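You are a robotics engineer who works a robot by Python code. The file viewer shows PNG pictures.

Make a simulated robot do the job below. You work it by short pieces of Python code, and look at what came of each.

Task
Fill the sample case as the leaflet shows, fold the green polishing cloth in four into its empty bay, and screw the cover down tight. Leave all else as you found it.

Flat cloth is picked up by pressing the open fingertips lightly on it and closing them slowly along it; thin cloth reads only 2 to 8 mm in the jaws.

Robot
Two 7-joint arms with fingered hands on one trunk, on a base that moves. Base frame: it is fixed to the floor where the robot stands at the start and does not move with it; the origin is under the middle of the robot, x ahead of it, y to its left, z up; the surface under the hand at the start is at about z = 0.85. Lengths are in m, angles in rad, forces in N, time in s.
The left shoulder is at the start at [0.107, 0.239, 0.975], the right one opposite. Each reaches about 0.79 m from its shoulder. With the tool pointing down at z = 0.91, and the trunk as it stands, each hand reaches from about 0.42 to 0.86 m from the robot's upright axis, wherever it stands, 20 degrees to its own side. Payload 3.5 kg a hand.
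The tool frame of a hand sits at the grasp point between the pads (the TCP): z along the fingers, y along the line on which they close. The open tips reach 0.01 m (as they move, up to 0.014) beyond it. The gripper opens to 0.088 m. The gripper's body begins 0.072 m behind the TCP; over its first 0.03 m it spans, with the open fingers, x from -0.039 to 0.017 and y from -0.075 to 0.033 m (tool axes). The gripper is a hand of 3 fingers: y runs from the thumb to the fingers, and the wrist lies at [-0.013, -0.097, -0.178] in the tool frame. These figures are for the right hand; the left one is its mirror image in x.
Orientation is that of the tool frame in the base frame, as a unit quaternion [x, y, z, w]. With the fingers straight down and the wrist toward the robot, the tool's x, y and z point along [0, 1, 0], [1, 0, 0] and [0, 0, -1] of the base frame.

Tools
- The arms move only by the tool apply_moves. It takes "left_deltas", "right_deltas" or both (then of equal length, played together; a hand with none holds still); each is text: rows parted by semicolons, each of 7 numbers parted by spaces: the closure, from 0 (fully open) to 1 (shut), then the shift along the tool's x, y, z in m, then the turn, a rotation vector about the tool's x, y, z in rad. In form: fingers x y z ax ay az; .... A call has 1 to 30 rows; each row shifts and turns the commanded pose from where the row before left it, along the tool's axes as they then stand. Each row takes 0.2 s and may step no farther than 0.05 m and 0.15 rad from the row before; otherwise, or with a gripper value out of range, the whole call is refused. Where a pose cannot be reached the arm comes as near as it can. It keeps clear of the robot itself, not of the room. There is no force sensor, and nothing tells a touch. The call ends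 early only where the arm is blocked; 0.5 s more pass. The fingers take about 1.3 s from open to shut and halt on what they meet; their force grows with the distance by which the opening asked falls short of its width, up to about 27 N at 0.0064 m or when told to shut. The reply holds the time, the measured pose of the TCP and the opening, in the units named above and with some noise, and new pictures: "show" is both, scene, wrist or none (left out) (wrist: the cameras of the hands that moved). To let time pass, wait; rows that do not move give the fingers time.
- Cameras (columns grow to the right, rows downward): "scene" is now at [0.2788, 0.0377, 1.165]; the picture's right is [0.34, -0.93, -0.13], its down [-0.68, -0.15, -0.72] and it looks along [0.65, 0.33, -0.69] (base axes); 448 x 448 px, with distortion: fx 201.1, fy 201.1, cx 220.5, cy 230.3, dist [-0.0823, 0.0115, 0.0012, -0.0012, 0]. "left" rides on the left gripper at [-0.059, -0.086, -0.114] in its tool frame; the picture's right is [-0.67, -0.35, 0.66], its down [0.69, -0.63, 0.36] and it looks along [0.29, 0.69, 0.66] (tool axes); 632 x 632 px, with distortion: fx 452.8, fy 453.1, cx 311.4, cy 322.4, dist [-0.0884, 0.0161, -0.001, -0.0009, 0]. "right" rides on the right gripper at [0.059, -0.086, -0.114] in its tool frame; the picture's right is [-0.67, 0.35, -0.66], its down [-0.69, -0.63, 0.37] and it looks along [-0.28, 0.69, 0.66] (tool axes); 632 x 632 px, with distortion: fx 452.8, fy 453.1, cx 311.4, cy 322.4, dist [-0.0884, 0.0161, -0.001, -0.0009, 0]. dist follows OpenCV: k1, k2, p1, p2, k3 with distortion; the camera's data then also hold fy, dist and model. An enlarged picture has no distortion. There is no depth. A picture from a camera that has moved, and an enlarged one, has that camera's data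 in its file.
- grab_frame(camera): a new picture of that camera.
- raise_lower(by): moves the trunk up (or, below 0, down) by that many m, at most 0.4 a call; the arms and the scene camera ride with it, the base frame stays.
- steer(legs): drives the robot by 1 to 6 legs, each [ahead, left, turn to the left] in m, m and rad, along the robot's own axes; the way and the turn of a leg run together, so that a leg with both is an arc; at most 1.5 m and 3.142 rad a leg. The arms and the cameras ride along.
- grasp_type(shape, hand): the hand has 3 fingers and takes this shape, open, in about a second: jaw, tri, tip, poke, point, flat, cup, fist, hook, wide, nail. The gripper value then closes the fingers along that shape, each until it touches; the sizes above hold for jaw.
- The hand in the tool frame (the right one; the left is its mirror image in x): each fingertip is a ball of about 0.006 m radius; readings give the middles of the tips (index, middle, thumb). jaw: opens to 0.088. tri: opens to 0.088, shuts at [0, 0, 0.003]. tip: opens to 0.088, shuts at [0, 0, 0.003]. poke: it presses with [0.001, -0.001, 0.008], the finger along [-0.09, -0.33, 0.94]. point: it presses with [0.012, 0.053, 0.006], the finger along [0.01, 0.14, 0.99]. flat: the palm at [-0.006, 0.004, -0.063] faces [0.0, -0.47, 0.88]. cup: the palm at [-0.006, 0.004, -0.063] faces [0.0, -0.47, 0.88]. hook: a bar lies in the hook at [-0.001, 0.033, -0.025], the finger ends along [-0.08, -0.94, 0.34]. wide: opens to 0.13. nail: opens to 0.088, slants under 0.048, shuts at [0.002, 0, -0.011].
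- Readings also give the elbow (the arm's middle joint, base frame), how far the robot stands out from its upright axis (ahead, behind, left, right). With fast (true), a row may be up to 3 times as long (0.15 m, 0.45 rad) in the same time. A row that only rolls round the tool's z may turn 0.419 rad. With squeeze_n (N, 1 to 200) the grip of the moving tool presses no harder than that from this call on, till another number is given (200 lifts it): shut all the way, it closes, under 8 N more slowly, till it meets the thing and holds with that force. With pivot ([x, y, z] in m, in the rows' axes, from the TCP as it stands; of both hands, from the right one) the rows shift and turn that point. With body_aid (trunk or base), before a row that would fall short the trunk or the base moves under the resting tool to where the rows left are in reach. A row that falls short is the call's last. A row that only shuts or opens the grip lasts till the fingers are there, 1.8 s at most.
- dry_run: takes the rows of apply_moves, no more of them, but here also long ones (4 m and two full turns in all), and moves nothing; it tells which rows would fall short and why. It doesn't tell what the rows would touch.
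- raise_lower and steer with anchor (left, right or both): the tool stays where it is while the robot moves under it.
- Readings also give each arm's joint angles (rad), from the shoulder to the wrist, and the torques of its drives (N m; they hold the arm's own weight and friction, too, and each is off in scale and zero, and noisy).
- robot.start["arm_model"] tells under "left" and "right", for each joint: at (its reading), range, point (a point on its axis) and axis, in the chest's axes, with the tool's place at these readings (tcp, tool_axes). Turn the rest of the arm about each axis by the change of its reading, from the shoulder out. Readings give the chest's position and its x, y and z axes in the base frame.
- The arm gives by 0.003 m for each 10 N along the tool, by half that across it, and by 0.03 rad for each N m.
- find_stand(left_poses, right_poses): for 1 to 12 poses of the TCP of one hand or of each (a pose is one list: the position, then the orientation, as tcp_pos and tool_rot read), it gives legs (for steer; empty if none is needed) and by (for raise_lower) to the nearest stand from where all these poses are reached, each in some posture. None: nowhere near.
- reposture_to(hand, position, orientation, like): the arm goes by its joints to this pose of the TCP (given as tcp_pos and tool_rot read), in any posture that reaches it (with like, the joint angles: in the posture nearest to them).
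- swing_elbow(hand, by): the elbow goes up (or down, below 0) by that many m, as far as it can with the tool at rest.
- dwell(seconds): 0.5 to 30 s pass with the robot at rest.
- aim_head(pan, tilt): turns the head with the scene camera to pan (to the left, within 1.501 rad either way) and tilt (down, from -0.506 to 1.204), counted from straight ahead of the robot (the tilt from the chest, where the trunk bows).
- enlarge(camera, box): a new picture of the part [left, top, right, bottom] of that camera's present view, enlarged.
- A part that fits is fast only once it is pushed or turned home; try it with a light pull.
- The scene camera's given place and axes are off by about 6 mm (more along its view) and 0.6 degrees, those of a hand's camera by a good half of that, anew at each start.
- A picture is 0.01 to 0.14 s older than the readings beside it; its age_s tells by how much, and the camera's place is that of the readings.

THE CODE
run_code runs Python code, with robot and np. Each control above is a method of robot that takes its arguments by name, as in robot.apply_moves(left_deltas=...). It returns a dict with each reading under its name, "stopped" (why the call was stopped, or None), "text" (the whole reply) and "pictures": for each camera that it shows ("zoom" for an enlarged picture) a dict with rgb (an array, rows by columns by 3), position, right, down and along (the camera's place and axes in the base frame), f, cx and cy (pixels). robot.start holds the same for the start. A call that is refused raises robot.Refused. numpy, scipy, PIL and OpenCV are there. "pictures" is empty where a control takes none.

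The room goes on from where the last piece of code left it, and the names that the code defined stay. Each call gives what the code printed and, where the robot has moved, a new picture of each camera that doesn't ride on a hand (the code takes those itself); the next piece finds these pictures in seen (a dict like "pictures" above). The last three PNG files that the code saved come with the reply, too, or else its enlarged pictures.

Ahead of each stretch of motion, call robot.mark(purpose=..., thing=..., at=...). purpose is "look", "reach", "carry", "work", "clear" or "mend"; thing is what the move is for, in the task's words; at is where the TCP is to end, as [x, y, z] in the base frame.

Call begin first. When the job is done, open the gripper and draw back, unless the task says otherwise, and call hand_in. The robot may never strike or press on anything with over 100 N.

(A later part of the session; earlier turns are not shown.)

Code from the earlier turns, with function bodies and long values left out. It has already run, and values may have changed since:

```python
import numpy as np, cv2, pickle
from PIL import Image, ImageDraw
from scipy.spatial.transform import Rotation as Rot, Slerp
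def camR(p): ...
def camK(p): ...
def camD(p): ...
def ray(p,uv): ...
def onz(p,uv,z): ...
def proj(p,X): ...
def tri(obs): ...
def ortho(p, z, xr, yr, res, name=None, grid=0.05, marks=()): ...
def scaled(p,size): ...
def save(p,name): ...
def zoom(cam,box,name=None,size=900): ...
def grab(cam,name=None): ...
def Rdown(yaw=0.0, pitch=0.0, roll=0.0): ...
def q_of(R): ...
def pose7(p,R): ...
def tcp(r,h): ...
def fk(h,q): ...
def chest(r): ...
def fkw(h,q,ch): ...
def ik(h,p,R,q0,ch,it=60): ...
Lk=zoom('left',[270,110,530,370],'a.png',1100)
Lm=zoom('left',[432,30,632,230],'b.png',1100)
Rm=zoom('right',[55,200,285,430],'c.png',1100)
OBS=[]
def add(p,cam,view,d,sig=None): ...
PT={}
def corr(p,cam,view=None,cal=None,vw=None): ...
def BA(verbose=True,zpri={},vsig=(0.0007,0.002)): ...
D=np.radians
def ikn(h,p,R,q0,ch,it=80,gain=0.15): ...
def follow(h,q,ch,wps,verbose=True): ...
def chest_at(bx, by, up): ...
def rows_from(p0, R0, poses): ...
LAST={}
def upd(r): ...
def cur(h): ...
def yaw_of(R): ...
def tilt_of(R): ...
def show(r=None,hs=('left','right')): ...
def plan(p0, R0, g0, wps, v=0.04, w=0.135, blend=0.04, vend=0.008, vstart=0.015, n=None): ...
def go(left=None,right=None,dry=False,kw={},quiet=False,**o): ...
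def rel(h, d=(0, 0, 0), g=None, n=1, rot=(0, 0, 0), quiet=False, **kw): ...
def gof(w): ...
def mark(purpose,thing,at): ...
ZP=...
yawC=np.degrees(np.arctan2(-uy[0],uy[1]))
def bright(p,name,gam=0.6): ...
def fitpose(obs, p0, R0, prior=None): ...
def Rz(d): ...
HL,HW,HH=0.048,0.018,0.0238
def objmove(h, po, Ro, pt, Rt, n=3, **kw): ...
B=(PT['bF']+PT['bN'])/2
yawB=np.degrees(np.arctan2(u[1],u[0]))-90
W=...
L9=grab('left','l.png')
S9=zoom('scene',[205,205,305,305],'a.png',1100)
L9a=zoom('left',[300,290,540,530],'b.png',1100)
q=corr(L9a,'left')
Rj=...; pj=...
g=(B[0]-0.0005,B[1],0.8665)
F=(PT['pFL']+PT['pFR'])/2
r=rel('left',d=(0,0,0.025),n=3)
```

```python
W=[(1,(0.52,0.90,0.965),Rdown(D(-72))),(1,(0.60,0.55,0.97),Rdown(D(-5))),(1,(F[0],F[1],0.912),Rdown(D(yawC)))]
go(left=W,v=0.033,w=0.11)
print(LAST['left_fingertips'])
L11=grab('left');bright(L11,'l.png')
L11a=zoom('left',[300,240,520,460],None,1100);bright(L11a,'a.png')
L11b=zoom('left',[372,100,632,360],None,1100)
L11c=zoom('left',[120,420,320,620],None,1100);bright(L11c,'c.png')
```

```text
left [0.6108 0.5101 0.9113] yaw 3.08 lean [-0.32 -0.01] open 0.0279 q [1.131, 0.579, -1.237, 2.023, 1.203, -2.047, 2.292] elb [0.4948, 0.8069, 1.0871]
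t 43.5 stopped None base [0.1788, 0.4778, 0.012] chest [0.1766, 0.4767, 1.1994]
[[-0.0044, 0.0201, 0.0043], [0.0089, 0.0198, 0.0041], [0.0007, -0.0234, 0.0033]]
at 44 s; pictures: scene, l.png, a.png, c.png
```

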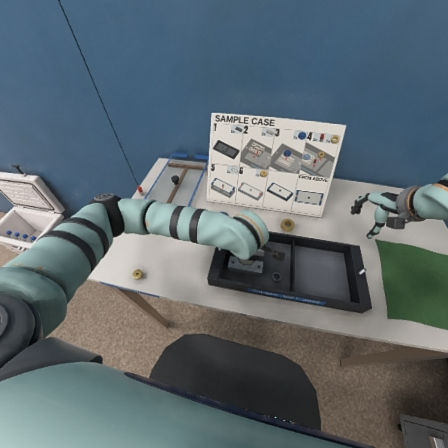

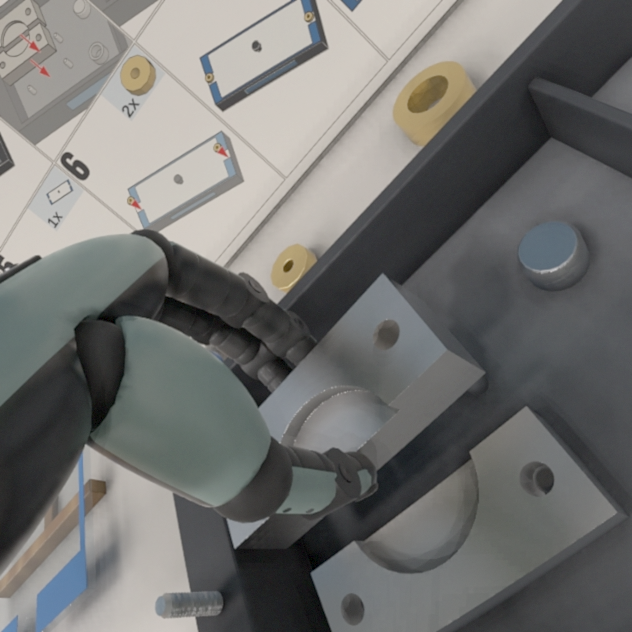

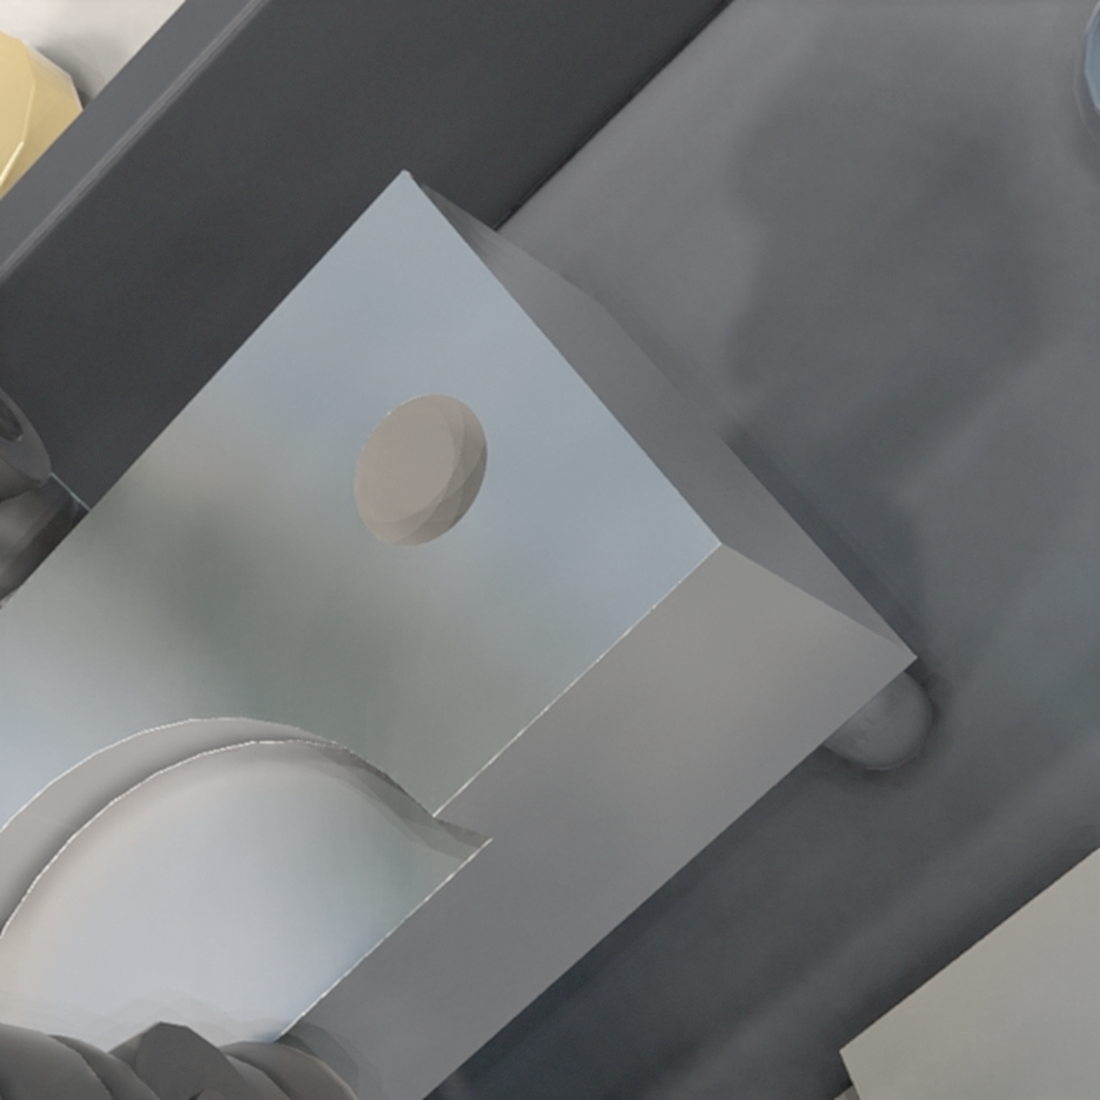

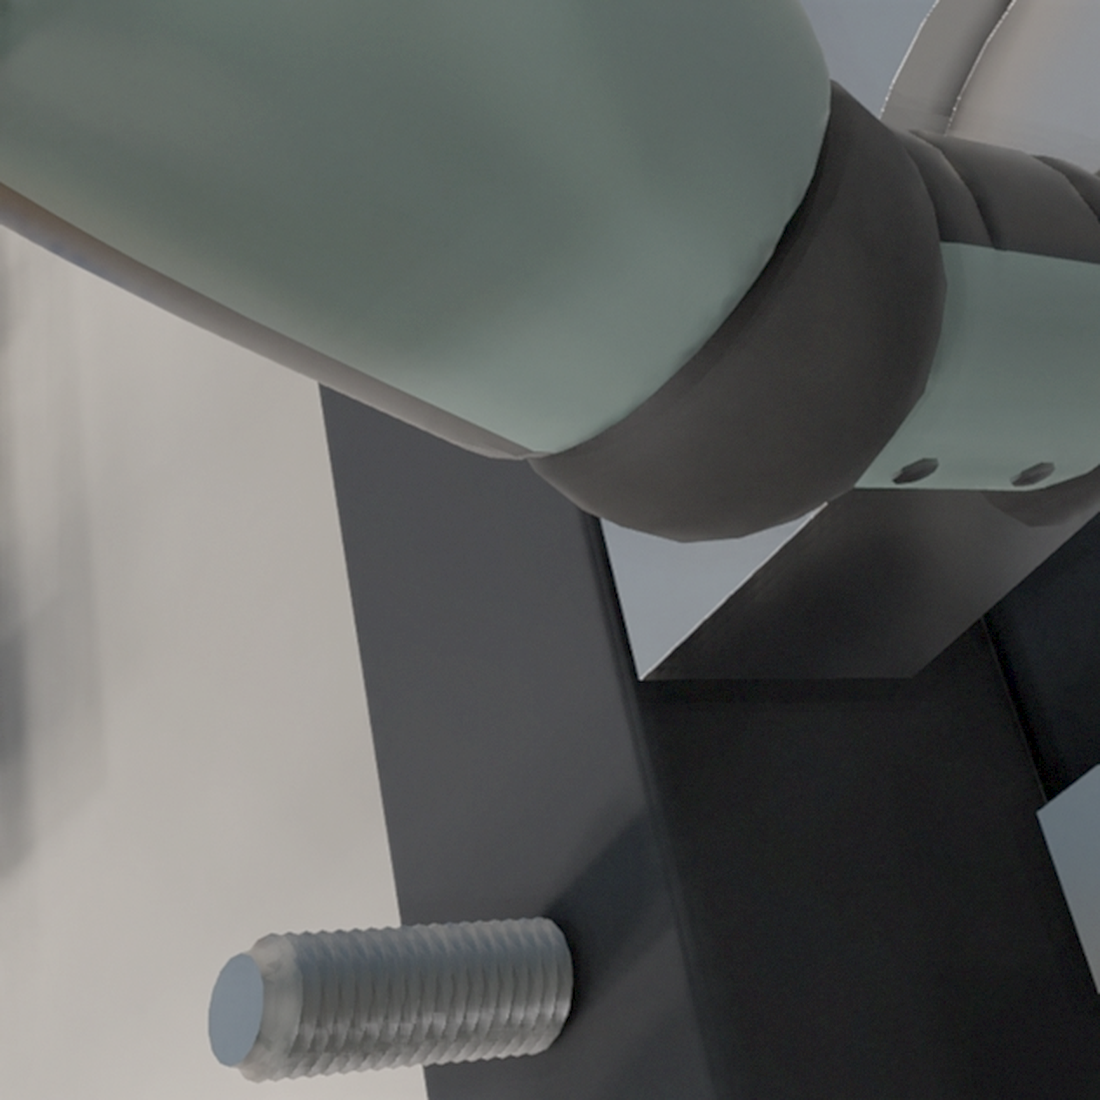

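```python
add(L11c,'left','L11',dict(studL=(236,1010)),2)
add(L11,'left','L11',dict(peg=(548.5,244.5),divF=(551,138),ring=(427,94.5),nut2=(288,265.5)),0.8)
BA(zpri=ZP,vsig=(0.001,0.002),verbose=False)
for o in OBS:
    if o[2]=='L11':print(o[3],proj(corr(o[0],o[1],o[2]),PT[o[3]])-o[4])
qa,qc=corr(L11a,'left','L11'),corr(L11c,'left','L11')
pj,Rj=fitpose([(qa,(-HW,HL,0),(405,170)),(qa,(HW,HL,0),(721,543)),(qa,(HW,HL,-HH),(917,657)),(qa,(0,0.037,0),(421,469)),(qa,(HW,0.0257,0),(434,816)),(qa,(-HW,HL,-HH),(598,298)),(qc,(HW,-HL,0),(640,680)),(qc,(HW,-HL,-HH),(913,678))],(0.607,0.510,0.92),Rz(183))
print(pj,Rot.from_matrix(Rj@Rz(180)).as_euler('xyz',degrees=True))
for s,n in((-1,'pFL'),(1,'pFR')):
    h=pj+Rj@[0,s*0.037,-HH];print(n,h,PT[n]-h)
print(proj(qa,[PT['pFR'][0],PT['pFR'][1],0.860]))
q=corr(L11,'left','L11')
for uv in[(537,479),(352,609)]:print(onz(q,uv,0.8838))
print(PT['pNR'],PT['pNL'])
```

```text
studL [0.1176 0.0182]
peg [-0.6132  0.7982]
divF [ 0.1253 -0.6609]
ring [ 0.3173 -0.4449]
nut2 [-0.0022  0.0473]
fit residuals [-1.  -1.5  1.4 -0.4  0.1 -1.  -1.5 -0.  -0.4  0.9  1.1  2.7  1.5  0.1 -1.4 -0.6]
[0.6085 0.5146 0.9163] [-3.222  -0.1771  3.28  ]
pFL [0.6065 0.5502 0.8904] [-0.0017 -0.0029 -0.0148]
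pFR [0.6107 0.4764 0.8946] [-0.0022 -0.0028 -0.019 ]
[883.4696 717.8503]
[0.5638 0.4723 0.8838]
[0.5604 0.5459 0.8838]
[0.5647 0.4713 0.8756] [0.561  0.5448 0.8756]
at 44 s; pictures: none, as the robot has not moved
```

```python
F=(PT['pFL']+PT['pFR'])/2
objmove('left',pj,Rj,F+[0,0,HH+0.0035],Rz(yawC+180),n=3)
L12=grab('left');bright(L12,'l.png')
L12a=zoom('left',[300,240,520,460],None,1100);bright(L12a,'a.png')
L12c=zoom('left',[120,420,320,620],None,1100);bright(L12c,'c.png')
```

```text
left [0.6081 0.5087 0.8976] yaw 2.68 lean [-0.4   3.23] open 0.0308 q [1.136, 0.536, -1.274, 1.981, 1.208, -2.091, 2.302] elb [0.4911, 0.7938, 1.0839]
t 44.5 stopped None base [0.1788, 0.4778, 0.014] chest [0.1766, 0.4767, 1.1993]
at 44 s; pictures: scene, l.png, a.png, c.png
```

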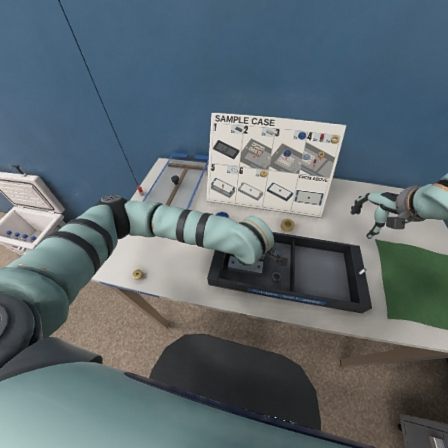

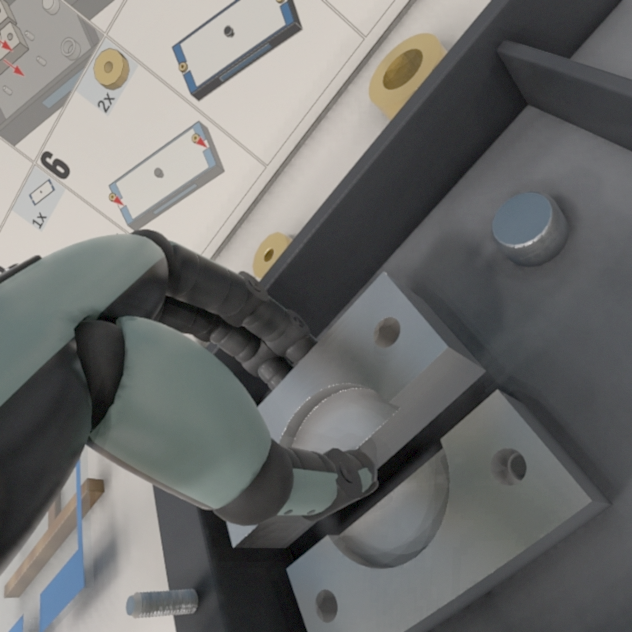

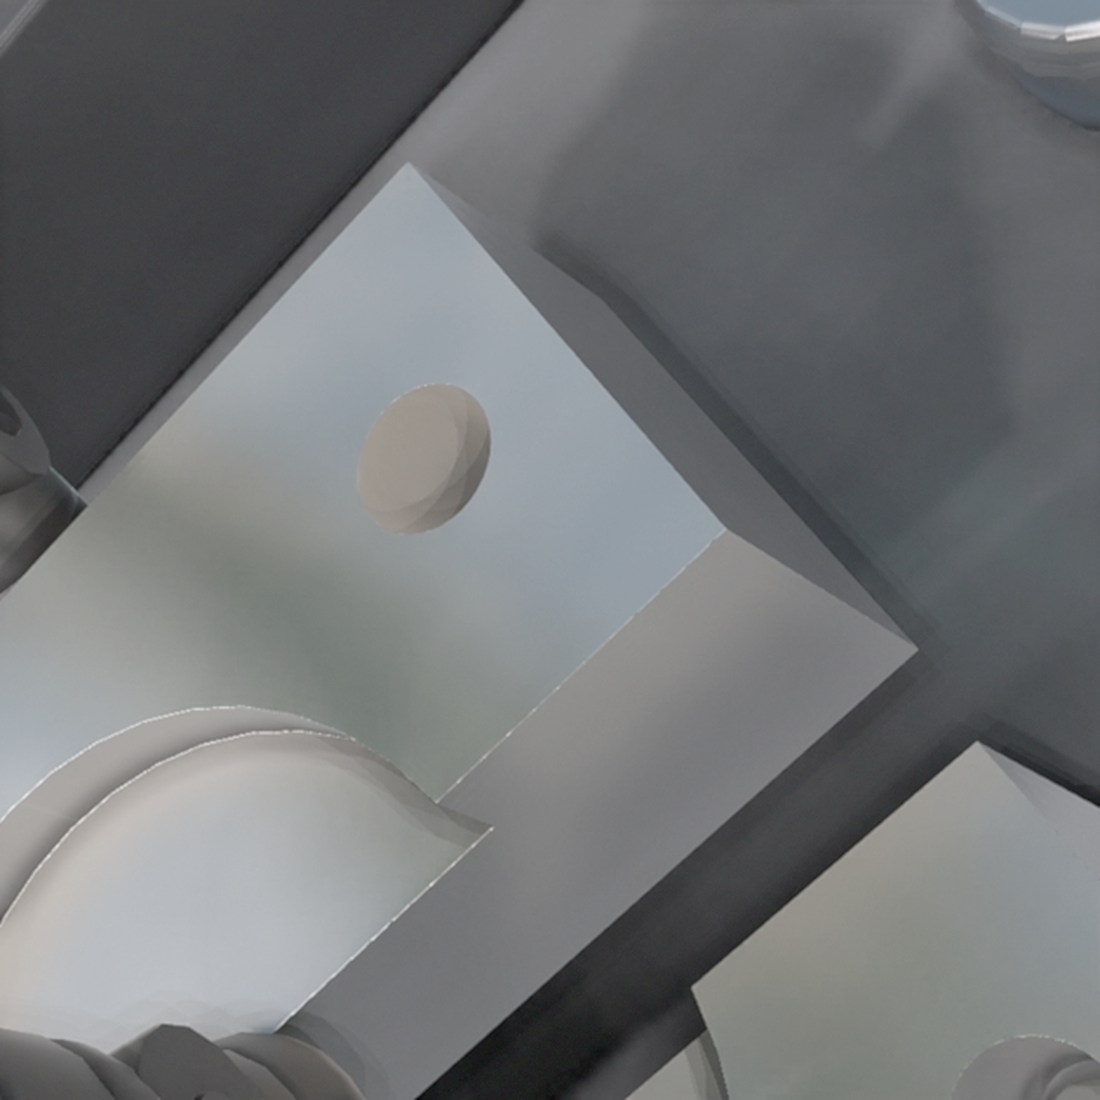

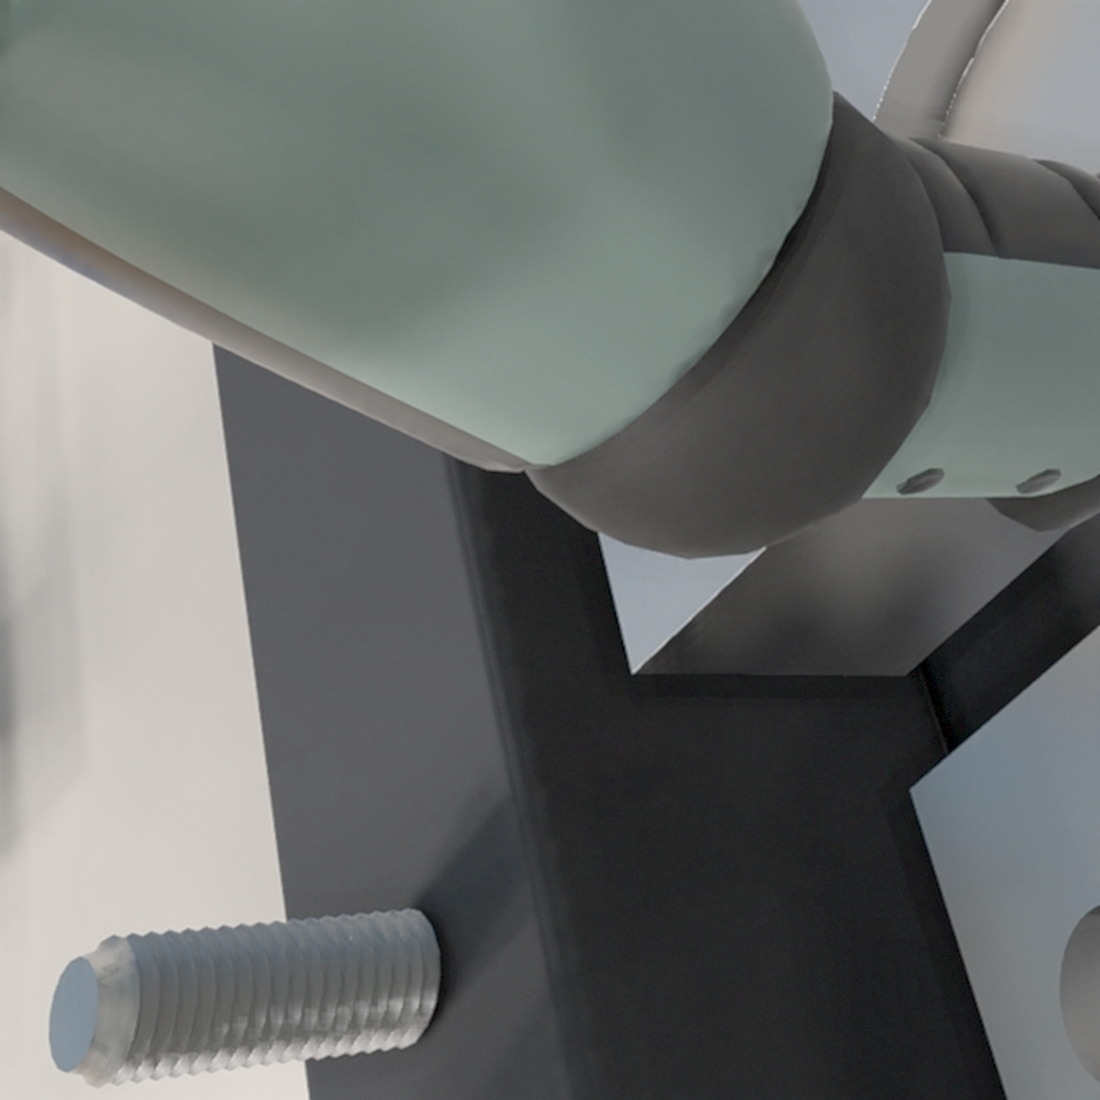

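```python
add(L12c,'left','L12',dict(studL=(74,1014),jNL=(910,791)),2)
add(L11c,'left','L11',dict(jNL=(1037,812)),2)
add(L11a,'left','L11',dict(jNR=(841,1049)),2)
add(L12a,'left','L12',dict(jNR=(978,741)),2)
add(L12,'left','L12',dict(peg=(522.5,219),divF=(528,105),ring=(402.5,69),nut2=(269,254)),0.8)
add(S9,'scene','S9',dict(jNL=(279,553),jNR=(636,617),studL=(168,435),pFL=(338,492),pFR=(602,537),peg=(795,523),sock=(783,778),nut2=(510,176),ring=(905,206),plug=(188,120)))
ZP[('jNL','jNR')]=0.0002
BA(zpri=ZP,vsig=(0.001,0.002),verbose=False)
for o in OBS:
    if o[2]=='L12':print(o[3],proj(corr(o[0],o[1],o[2]),PT[o[3]])-o[4])
qa,qc=corr(L12a,'left','L12'),corr(L12c,'left','L12')
pj,Rj=fitpose([(qa,(-HW,HL,0),(408,161)),(qa,(HW,HL,0),(726,528)),(qa,(HW,HL,-HH),(919,649)),(qa,(0,0.037,0),(424,458)),(qa,(HW,0.0257,0),(438,802)),(qc,(HW,-HL,0),(633,674)),(qc,(HW,-HL,-HH),(907,676))],(0.607,0.510,0.90),Rz(183))
print(pj,Rot.from_matrix(Rj@Rz(180)).as_euler('xyz',degrees=True))
for s,n in((-1,'pFL'),(1,'pFR')):
    h=pj+Rj@[0,s*0.037,-HH];print(n,h,PT[n]-h)
print(PT['jNL'],PT['jNR'],LAST['left_fingertips'])
```

```text
studL [-0.8625 -0.0681]
jNL [ 4.4837 -1.3919]
jNR [-3.9535  6.3595]
peg [ 0.2279 -2.1133]
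divF [ 0.4249 -1.3572]
ring [ 0.1819 -0.3284]
nut2 [0.4438 0.68  ]
fit residuals [ 0.8  0.1  0.8 -0.2  0.  -0.9 -0.5 -0.1 -1.3  0.8  1.8 -0.3 -1.6  0.6]
[0.6063 0.5114 0.9032] [0.6584 0.3193 3.2091]
pFL [0.6041 0.5486 0.8798] [ 0.0006 -0.0013 -0.0046]
pFR [0.6083 0.4747 0.8789] [ 0.0002 -0.001  -0.0037]
[0.5775 0.5575 0.8832] [0.5821 0.4631 0.8832] [[-0.0044, 0.0201, 0.0043], [0.0095, 0.0203, 0.0025], [0.0006, -0.0243, 0.0028]]
at 44 s; pictures: none, as the robot has not moved
```

```python
p0,R0_=cur('left')
rows=rows_from(p0,R0_,[(1,p0+[0.0003,-0.0009,-z],R0_) for z in(0.001,0.003,0.0055,0.008,0.0105)])
r=upd(robot.apply_moves(left_deltas=rows));show(r,['left'])
L13=grab('left');bright(L13,'l.png')
L13a=zoom('left',[300,240,520,460],None,1100);bright(L13a,'a.png')
L13c=zoom('left',[120,420,320,620],None,1100);bright(L13c,'c.png')
```

```text
left [0.6083 0.5059 0.8872] yaw 2.68 lean [-0.24  3.24] open 0.0311 q [1.121, 0.525, -1.288, 1.96, 1.168, -2.065, 2.288] elb [0.4945, 0.7913, 1.0753]
t 45.7 stopped None base [0.1788, 0.4778, 0.012] chest [0.1767, 0.4768, 1.1993]
at 46 s; pictures: scene, l.png, a.png, c.png
```

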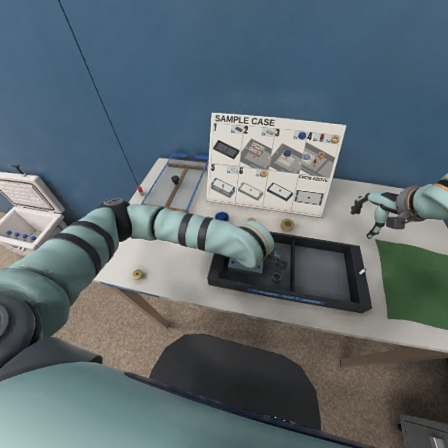

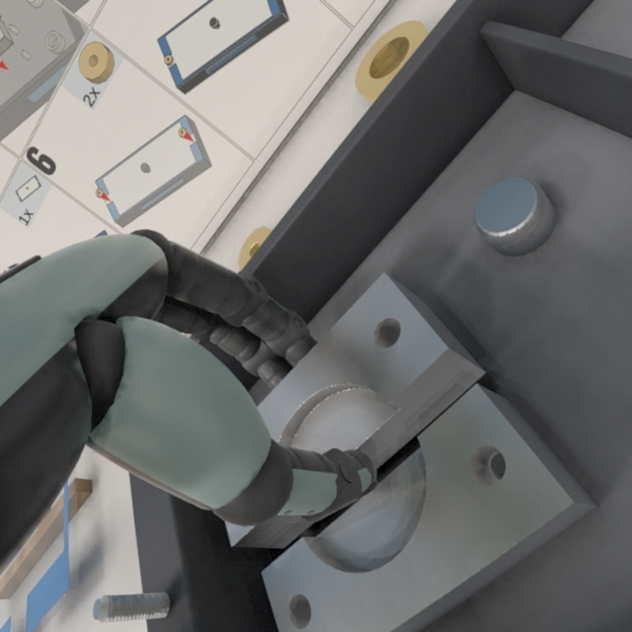

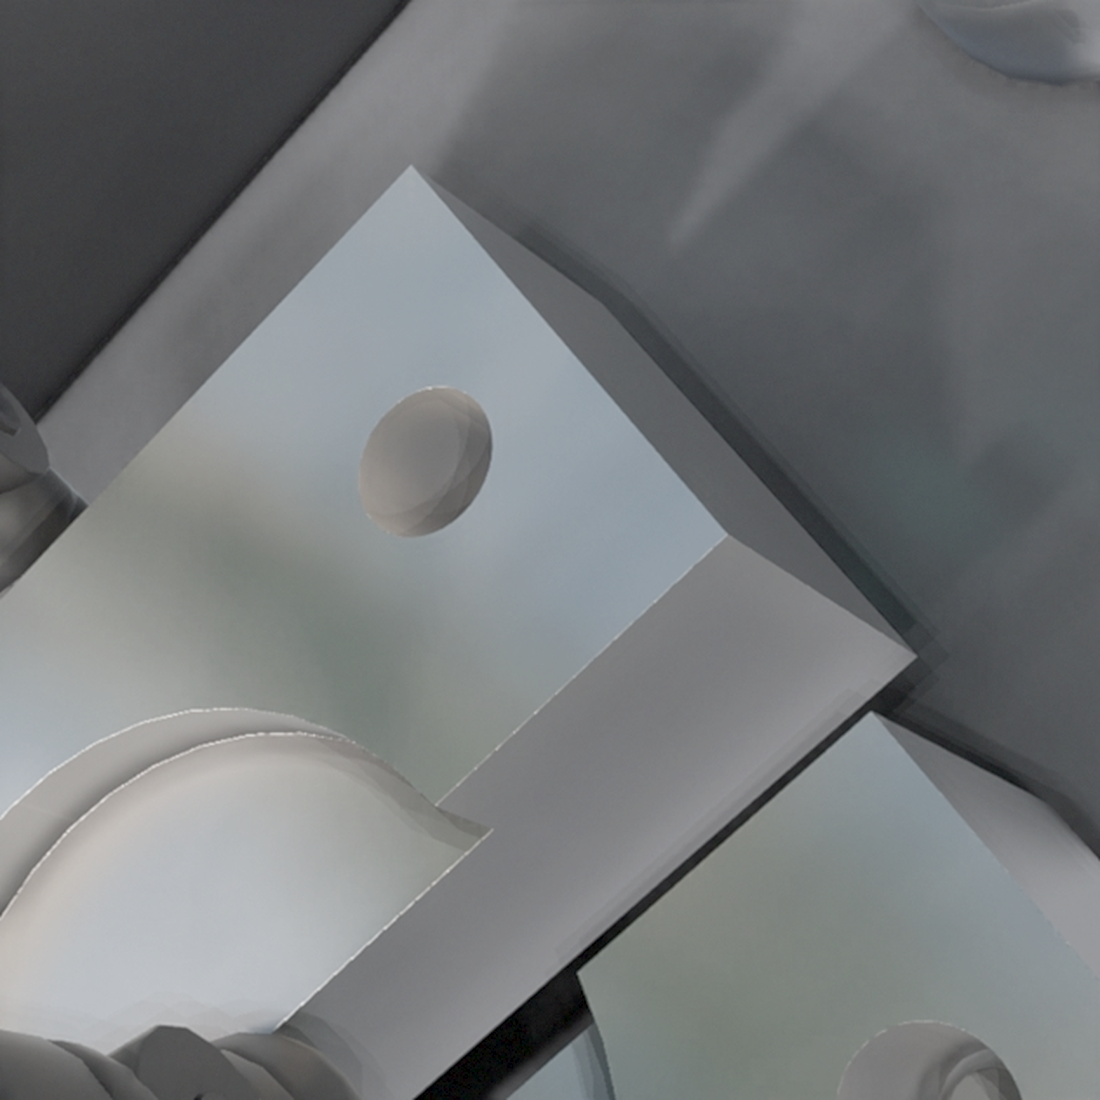

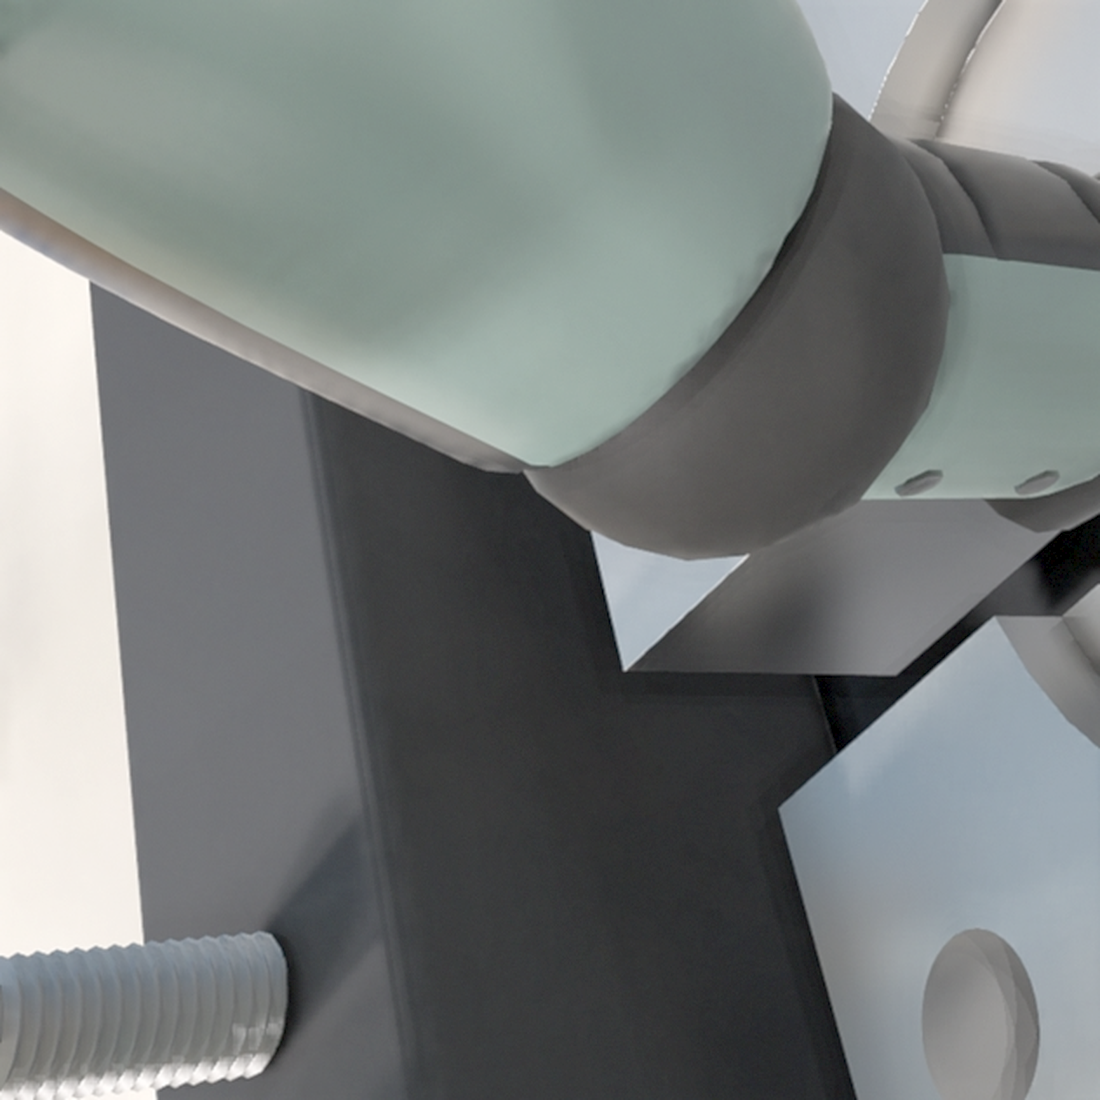

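```python
mark('clear','second soft jaw',cur('left')[0]+[0,0,0.002])
rel('left',g=0.5)
L14=grab('left');bright(L14,'l.png')
L14a=zoom('left',[330,270,550,490],None,1100);bright(L14a,'a.png')
```

```text
left [0.6081 0.5059 0.8877] yaw 2.68 lean [-0.24  3.24] open 0.0427 q [1.121, 0.525, -1.288, 1.96, 1.169, -2.065, 2.288] elb [0.4945, 0.7913, 1.0753]
t 46.9 stopped None base [0.1788, 0.4778, 0.012] chest [0.1763, 0.4768, 1.1994]
at 47 s; pictures: scene, l.png, a.png
```

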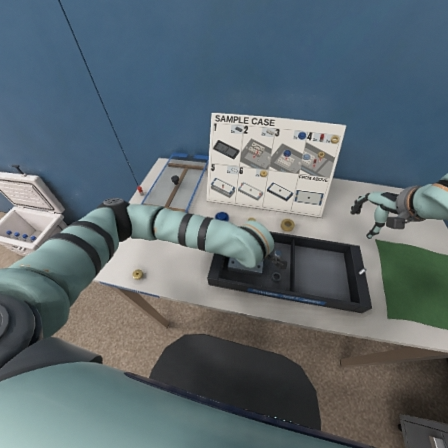

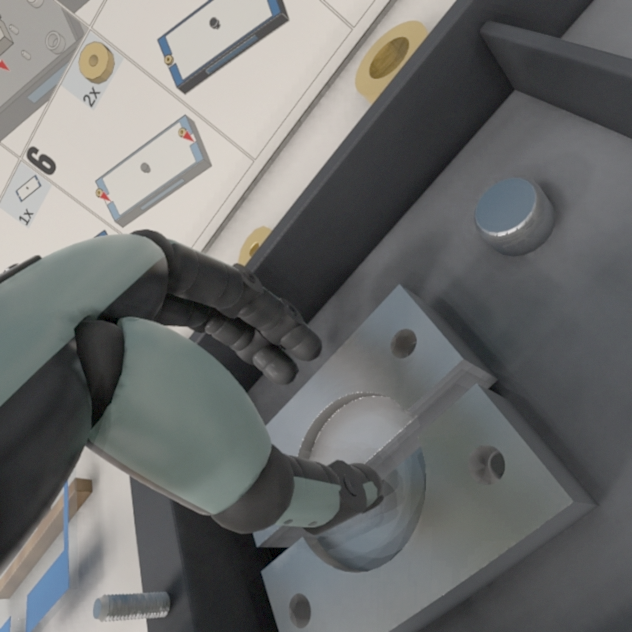

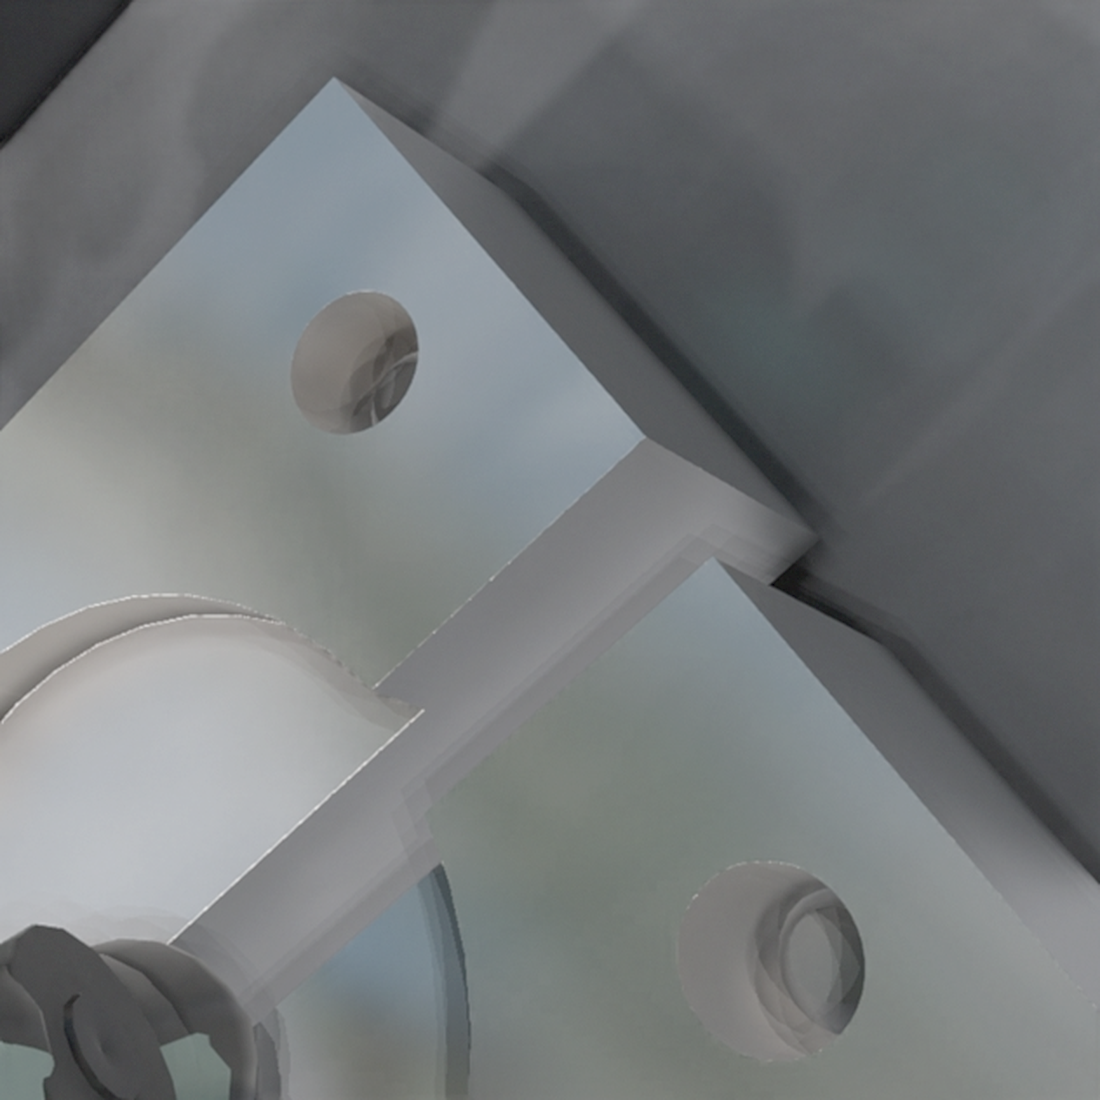

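```python
def circ(c,r,z,n=72):
    a=np.linspace(0,2*np.pi,n+1);return np.c_[c[0]+r*np.cos(a),c[1]+r*np.sin(a),np.full(n+1,z)]
def overlay(q,curves,name,gam=0.7,crop=None,size=None):
    I=Image.fromarray((255*(q['rgb']/255.)**gam).astype(np.uint8));s=1;o=np.zeros(2)
    if crop is not None:
        s=(size or 1000)/(crop[2]-crop[0]);o=np.array(crop[:2],float);I=I.crop(crop).resize((int((crop[2]-crop[0])*s),int((crop[3]-crop[1])*s)),Image.BICUBIC)
    Dr=ImageDraw.Draw(I)
    for c in curves:
        uv=(proj(q,np.atleast_2d(c))+0.5-o)*s-0.5
        for u in uv:Dr.ellipse([u[0]-1,u[1]-1,u[0]+1,u[1]+1],fill=(255,0,255))
    I.save(name)
c=PT['plug'];print(c,PT['ring'],PT['red'],PT['nut2'])
cv=[circ(c,0.0145,c[2]),circ(c,0.0255,0.862),circ(c,0.0255,0.852),circ(c,0.0155,0.862)]
r_=PT['ring'];cv+=[circ(r_,0.022,r_[2]),circ(r_,0.012,r_[2]),circ(r_,0.022,0.852)]
n_=PT['nut2'];cv+=[circ(n_,0.0155,n_[2]),circ(n_,0.005,n_[2]),circ(n_,0.0155,0.853)]
overlay(corr(Rm,'right','R1'),cv,'a.png')
overlay(corr(Lm,'left','L1'),cv,'b.png',crop=(420,50,1050,680))
c=PT['red'];overlay(corr(Lk,'left','L1'),[circ(c,0.008,c[2]),circ(c,0.008,0.852),circ(c,0.008,0.868)],'c.png',crop=(150,700,330,880),size=700)
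```

```text
[0.7303 0.6243 0.8716] [0.7526 0.4005 0.868 ] [0.7772 0.9682 0.8898] [0.7374 0.5206 0.8656]
at 47 s; pictures: a.png, b.png, c.png
```

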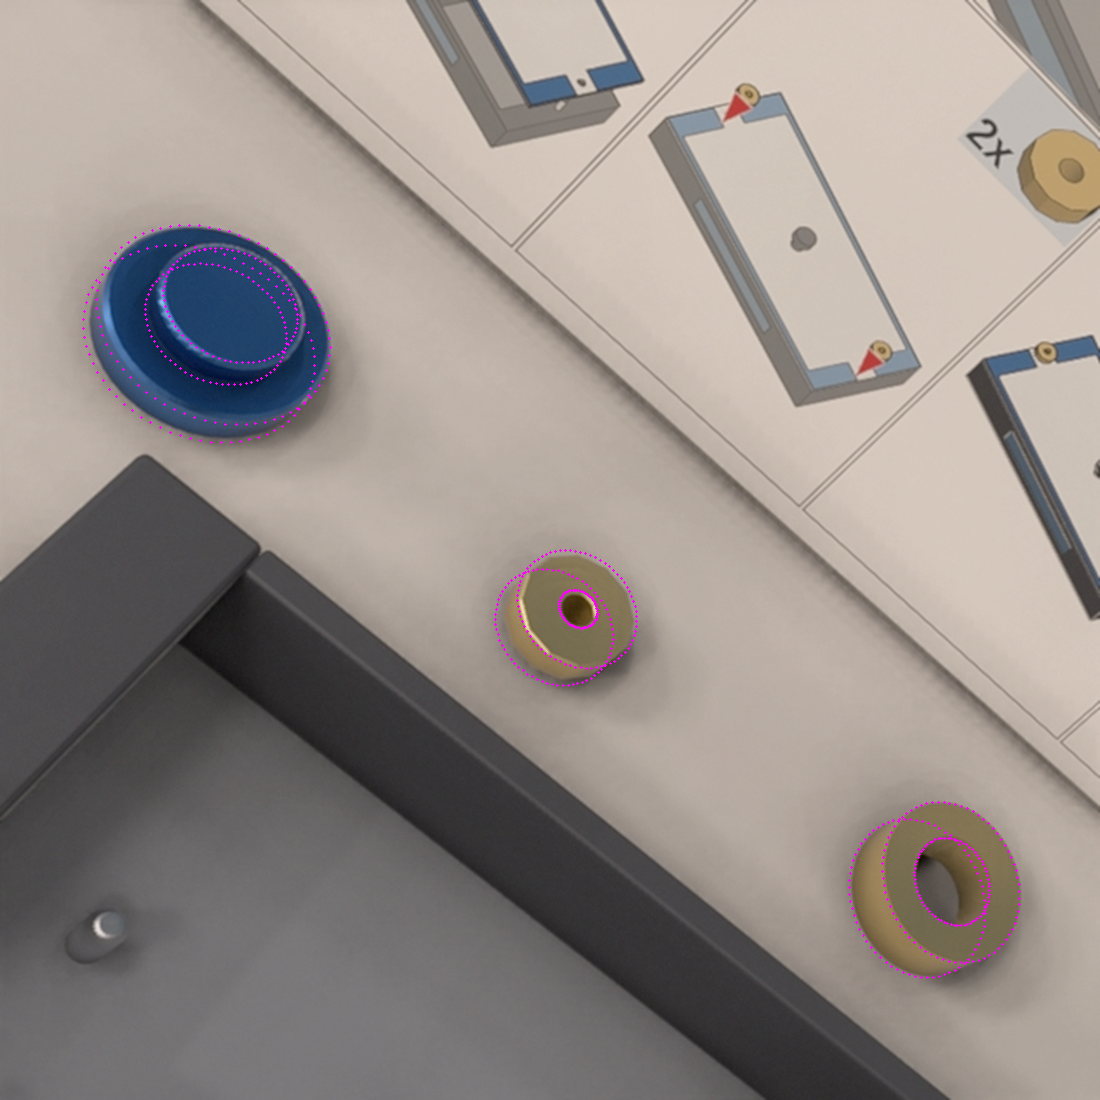

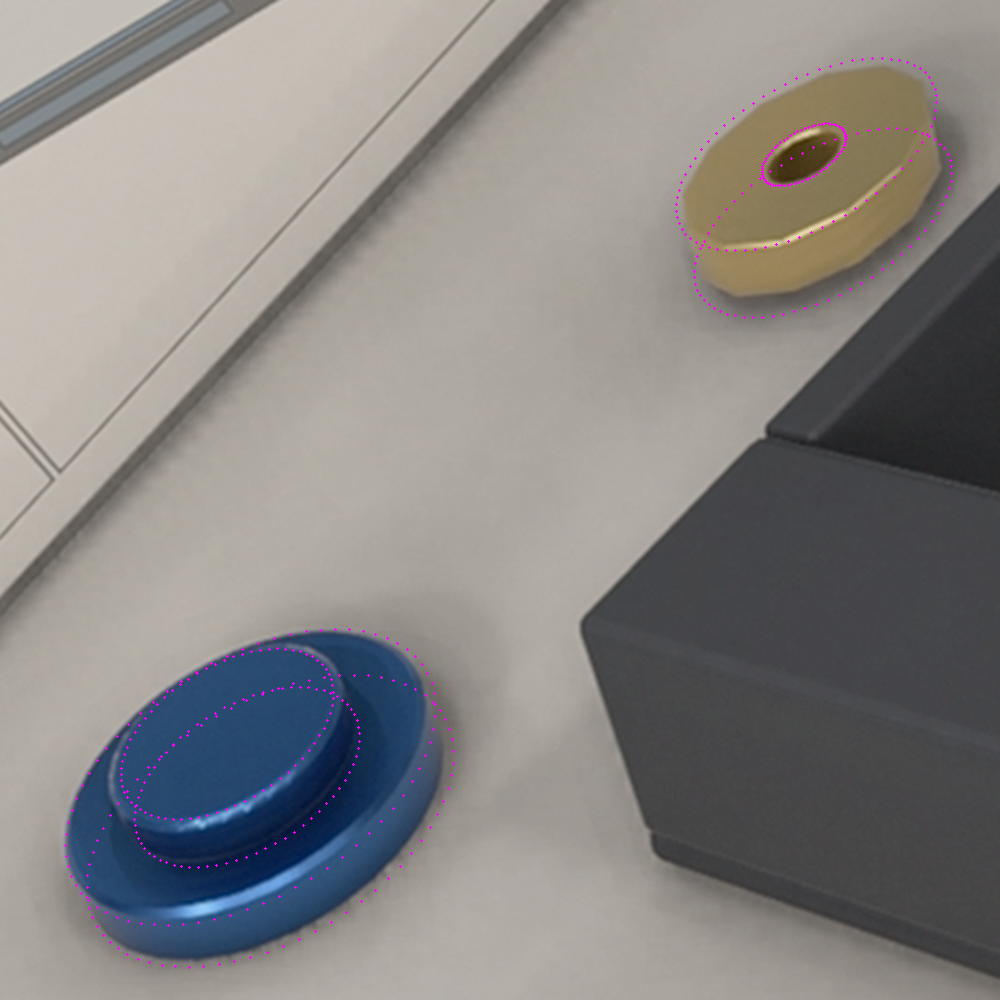

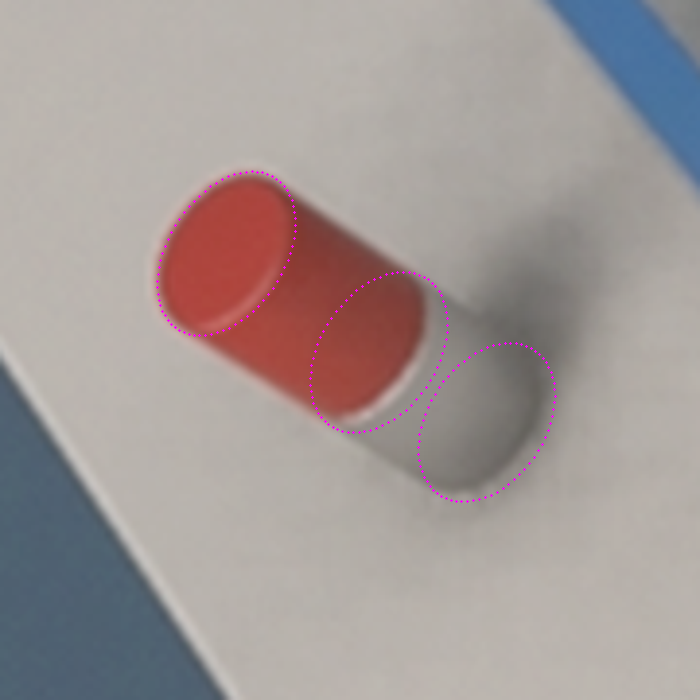

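```python
p0,R0_=cur('left');c=PT['plug']
mark('reach','blue plug',(c[0],c[1],0.871))
W=[(0.5,(p0[0],p0[1],0.955),Rdown(D(0))),(0.5,(c[0]-0.005,c[1]-0.003,0.955),Rdown(D(-30))),(0.5,(c[0],c[1],0.895),Rdown(D(-35)))]
go(left=W)
L15=grab('left');bright(L15,'l.png')
S15=zoom('scene',[205,205,305,305],'a.png',1100)
L15a=zoom('left',[270,330,470,530],None,1100)
q=corr(L15a,'left');overlay(q,[circ(c,0.0155,c[2]),circ(c,0.025,0.8625),circ(c,0.025,0.8525)],'b.png')
```

```text
left [0.73   0.6253 0.8959] yaw -34.82 lean [-0.46  0.15] open 0.0434 q [0.997, 0.864, -0.991, 1.62, 1.309, -1.065, 0.621] elb [0.4503, 0.8906, 1.1008]
t 49.4 stopped None base [0.1788, 0.4778, 0.014] chest [0.1763, 0.4784, 1.1998]
at 49 s; pictures: scene, l.png, a.png, b.png
```

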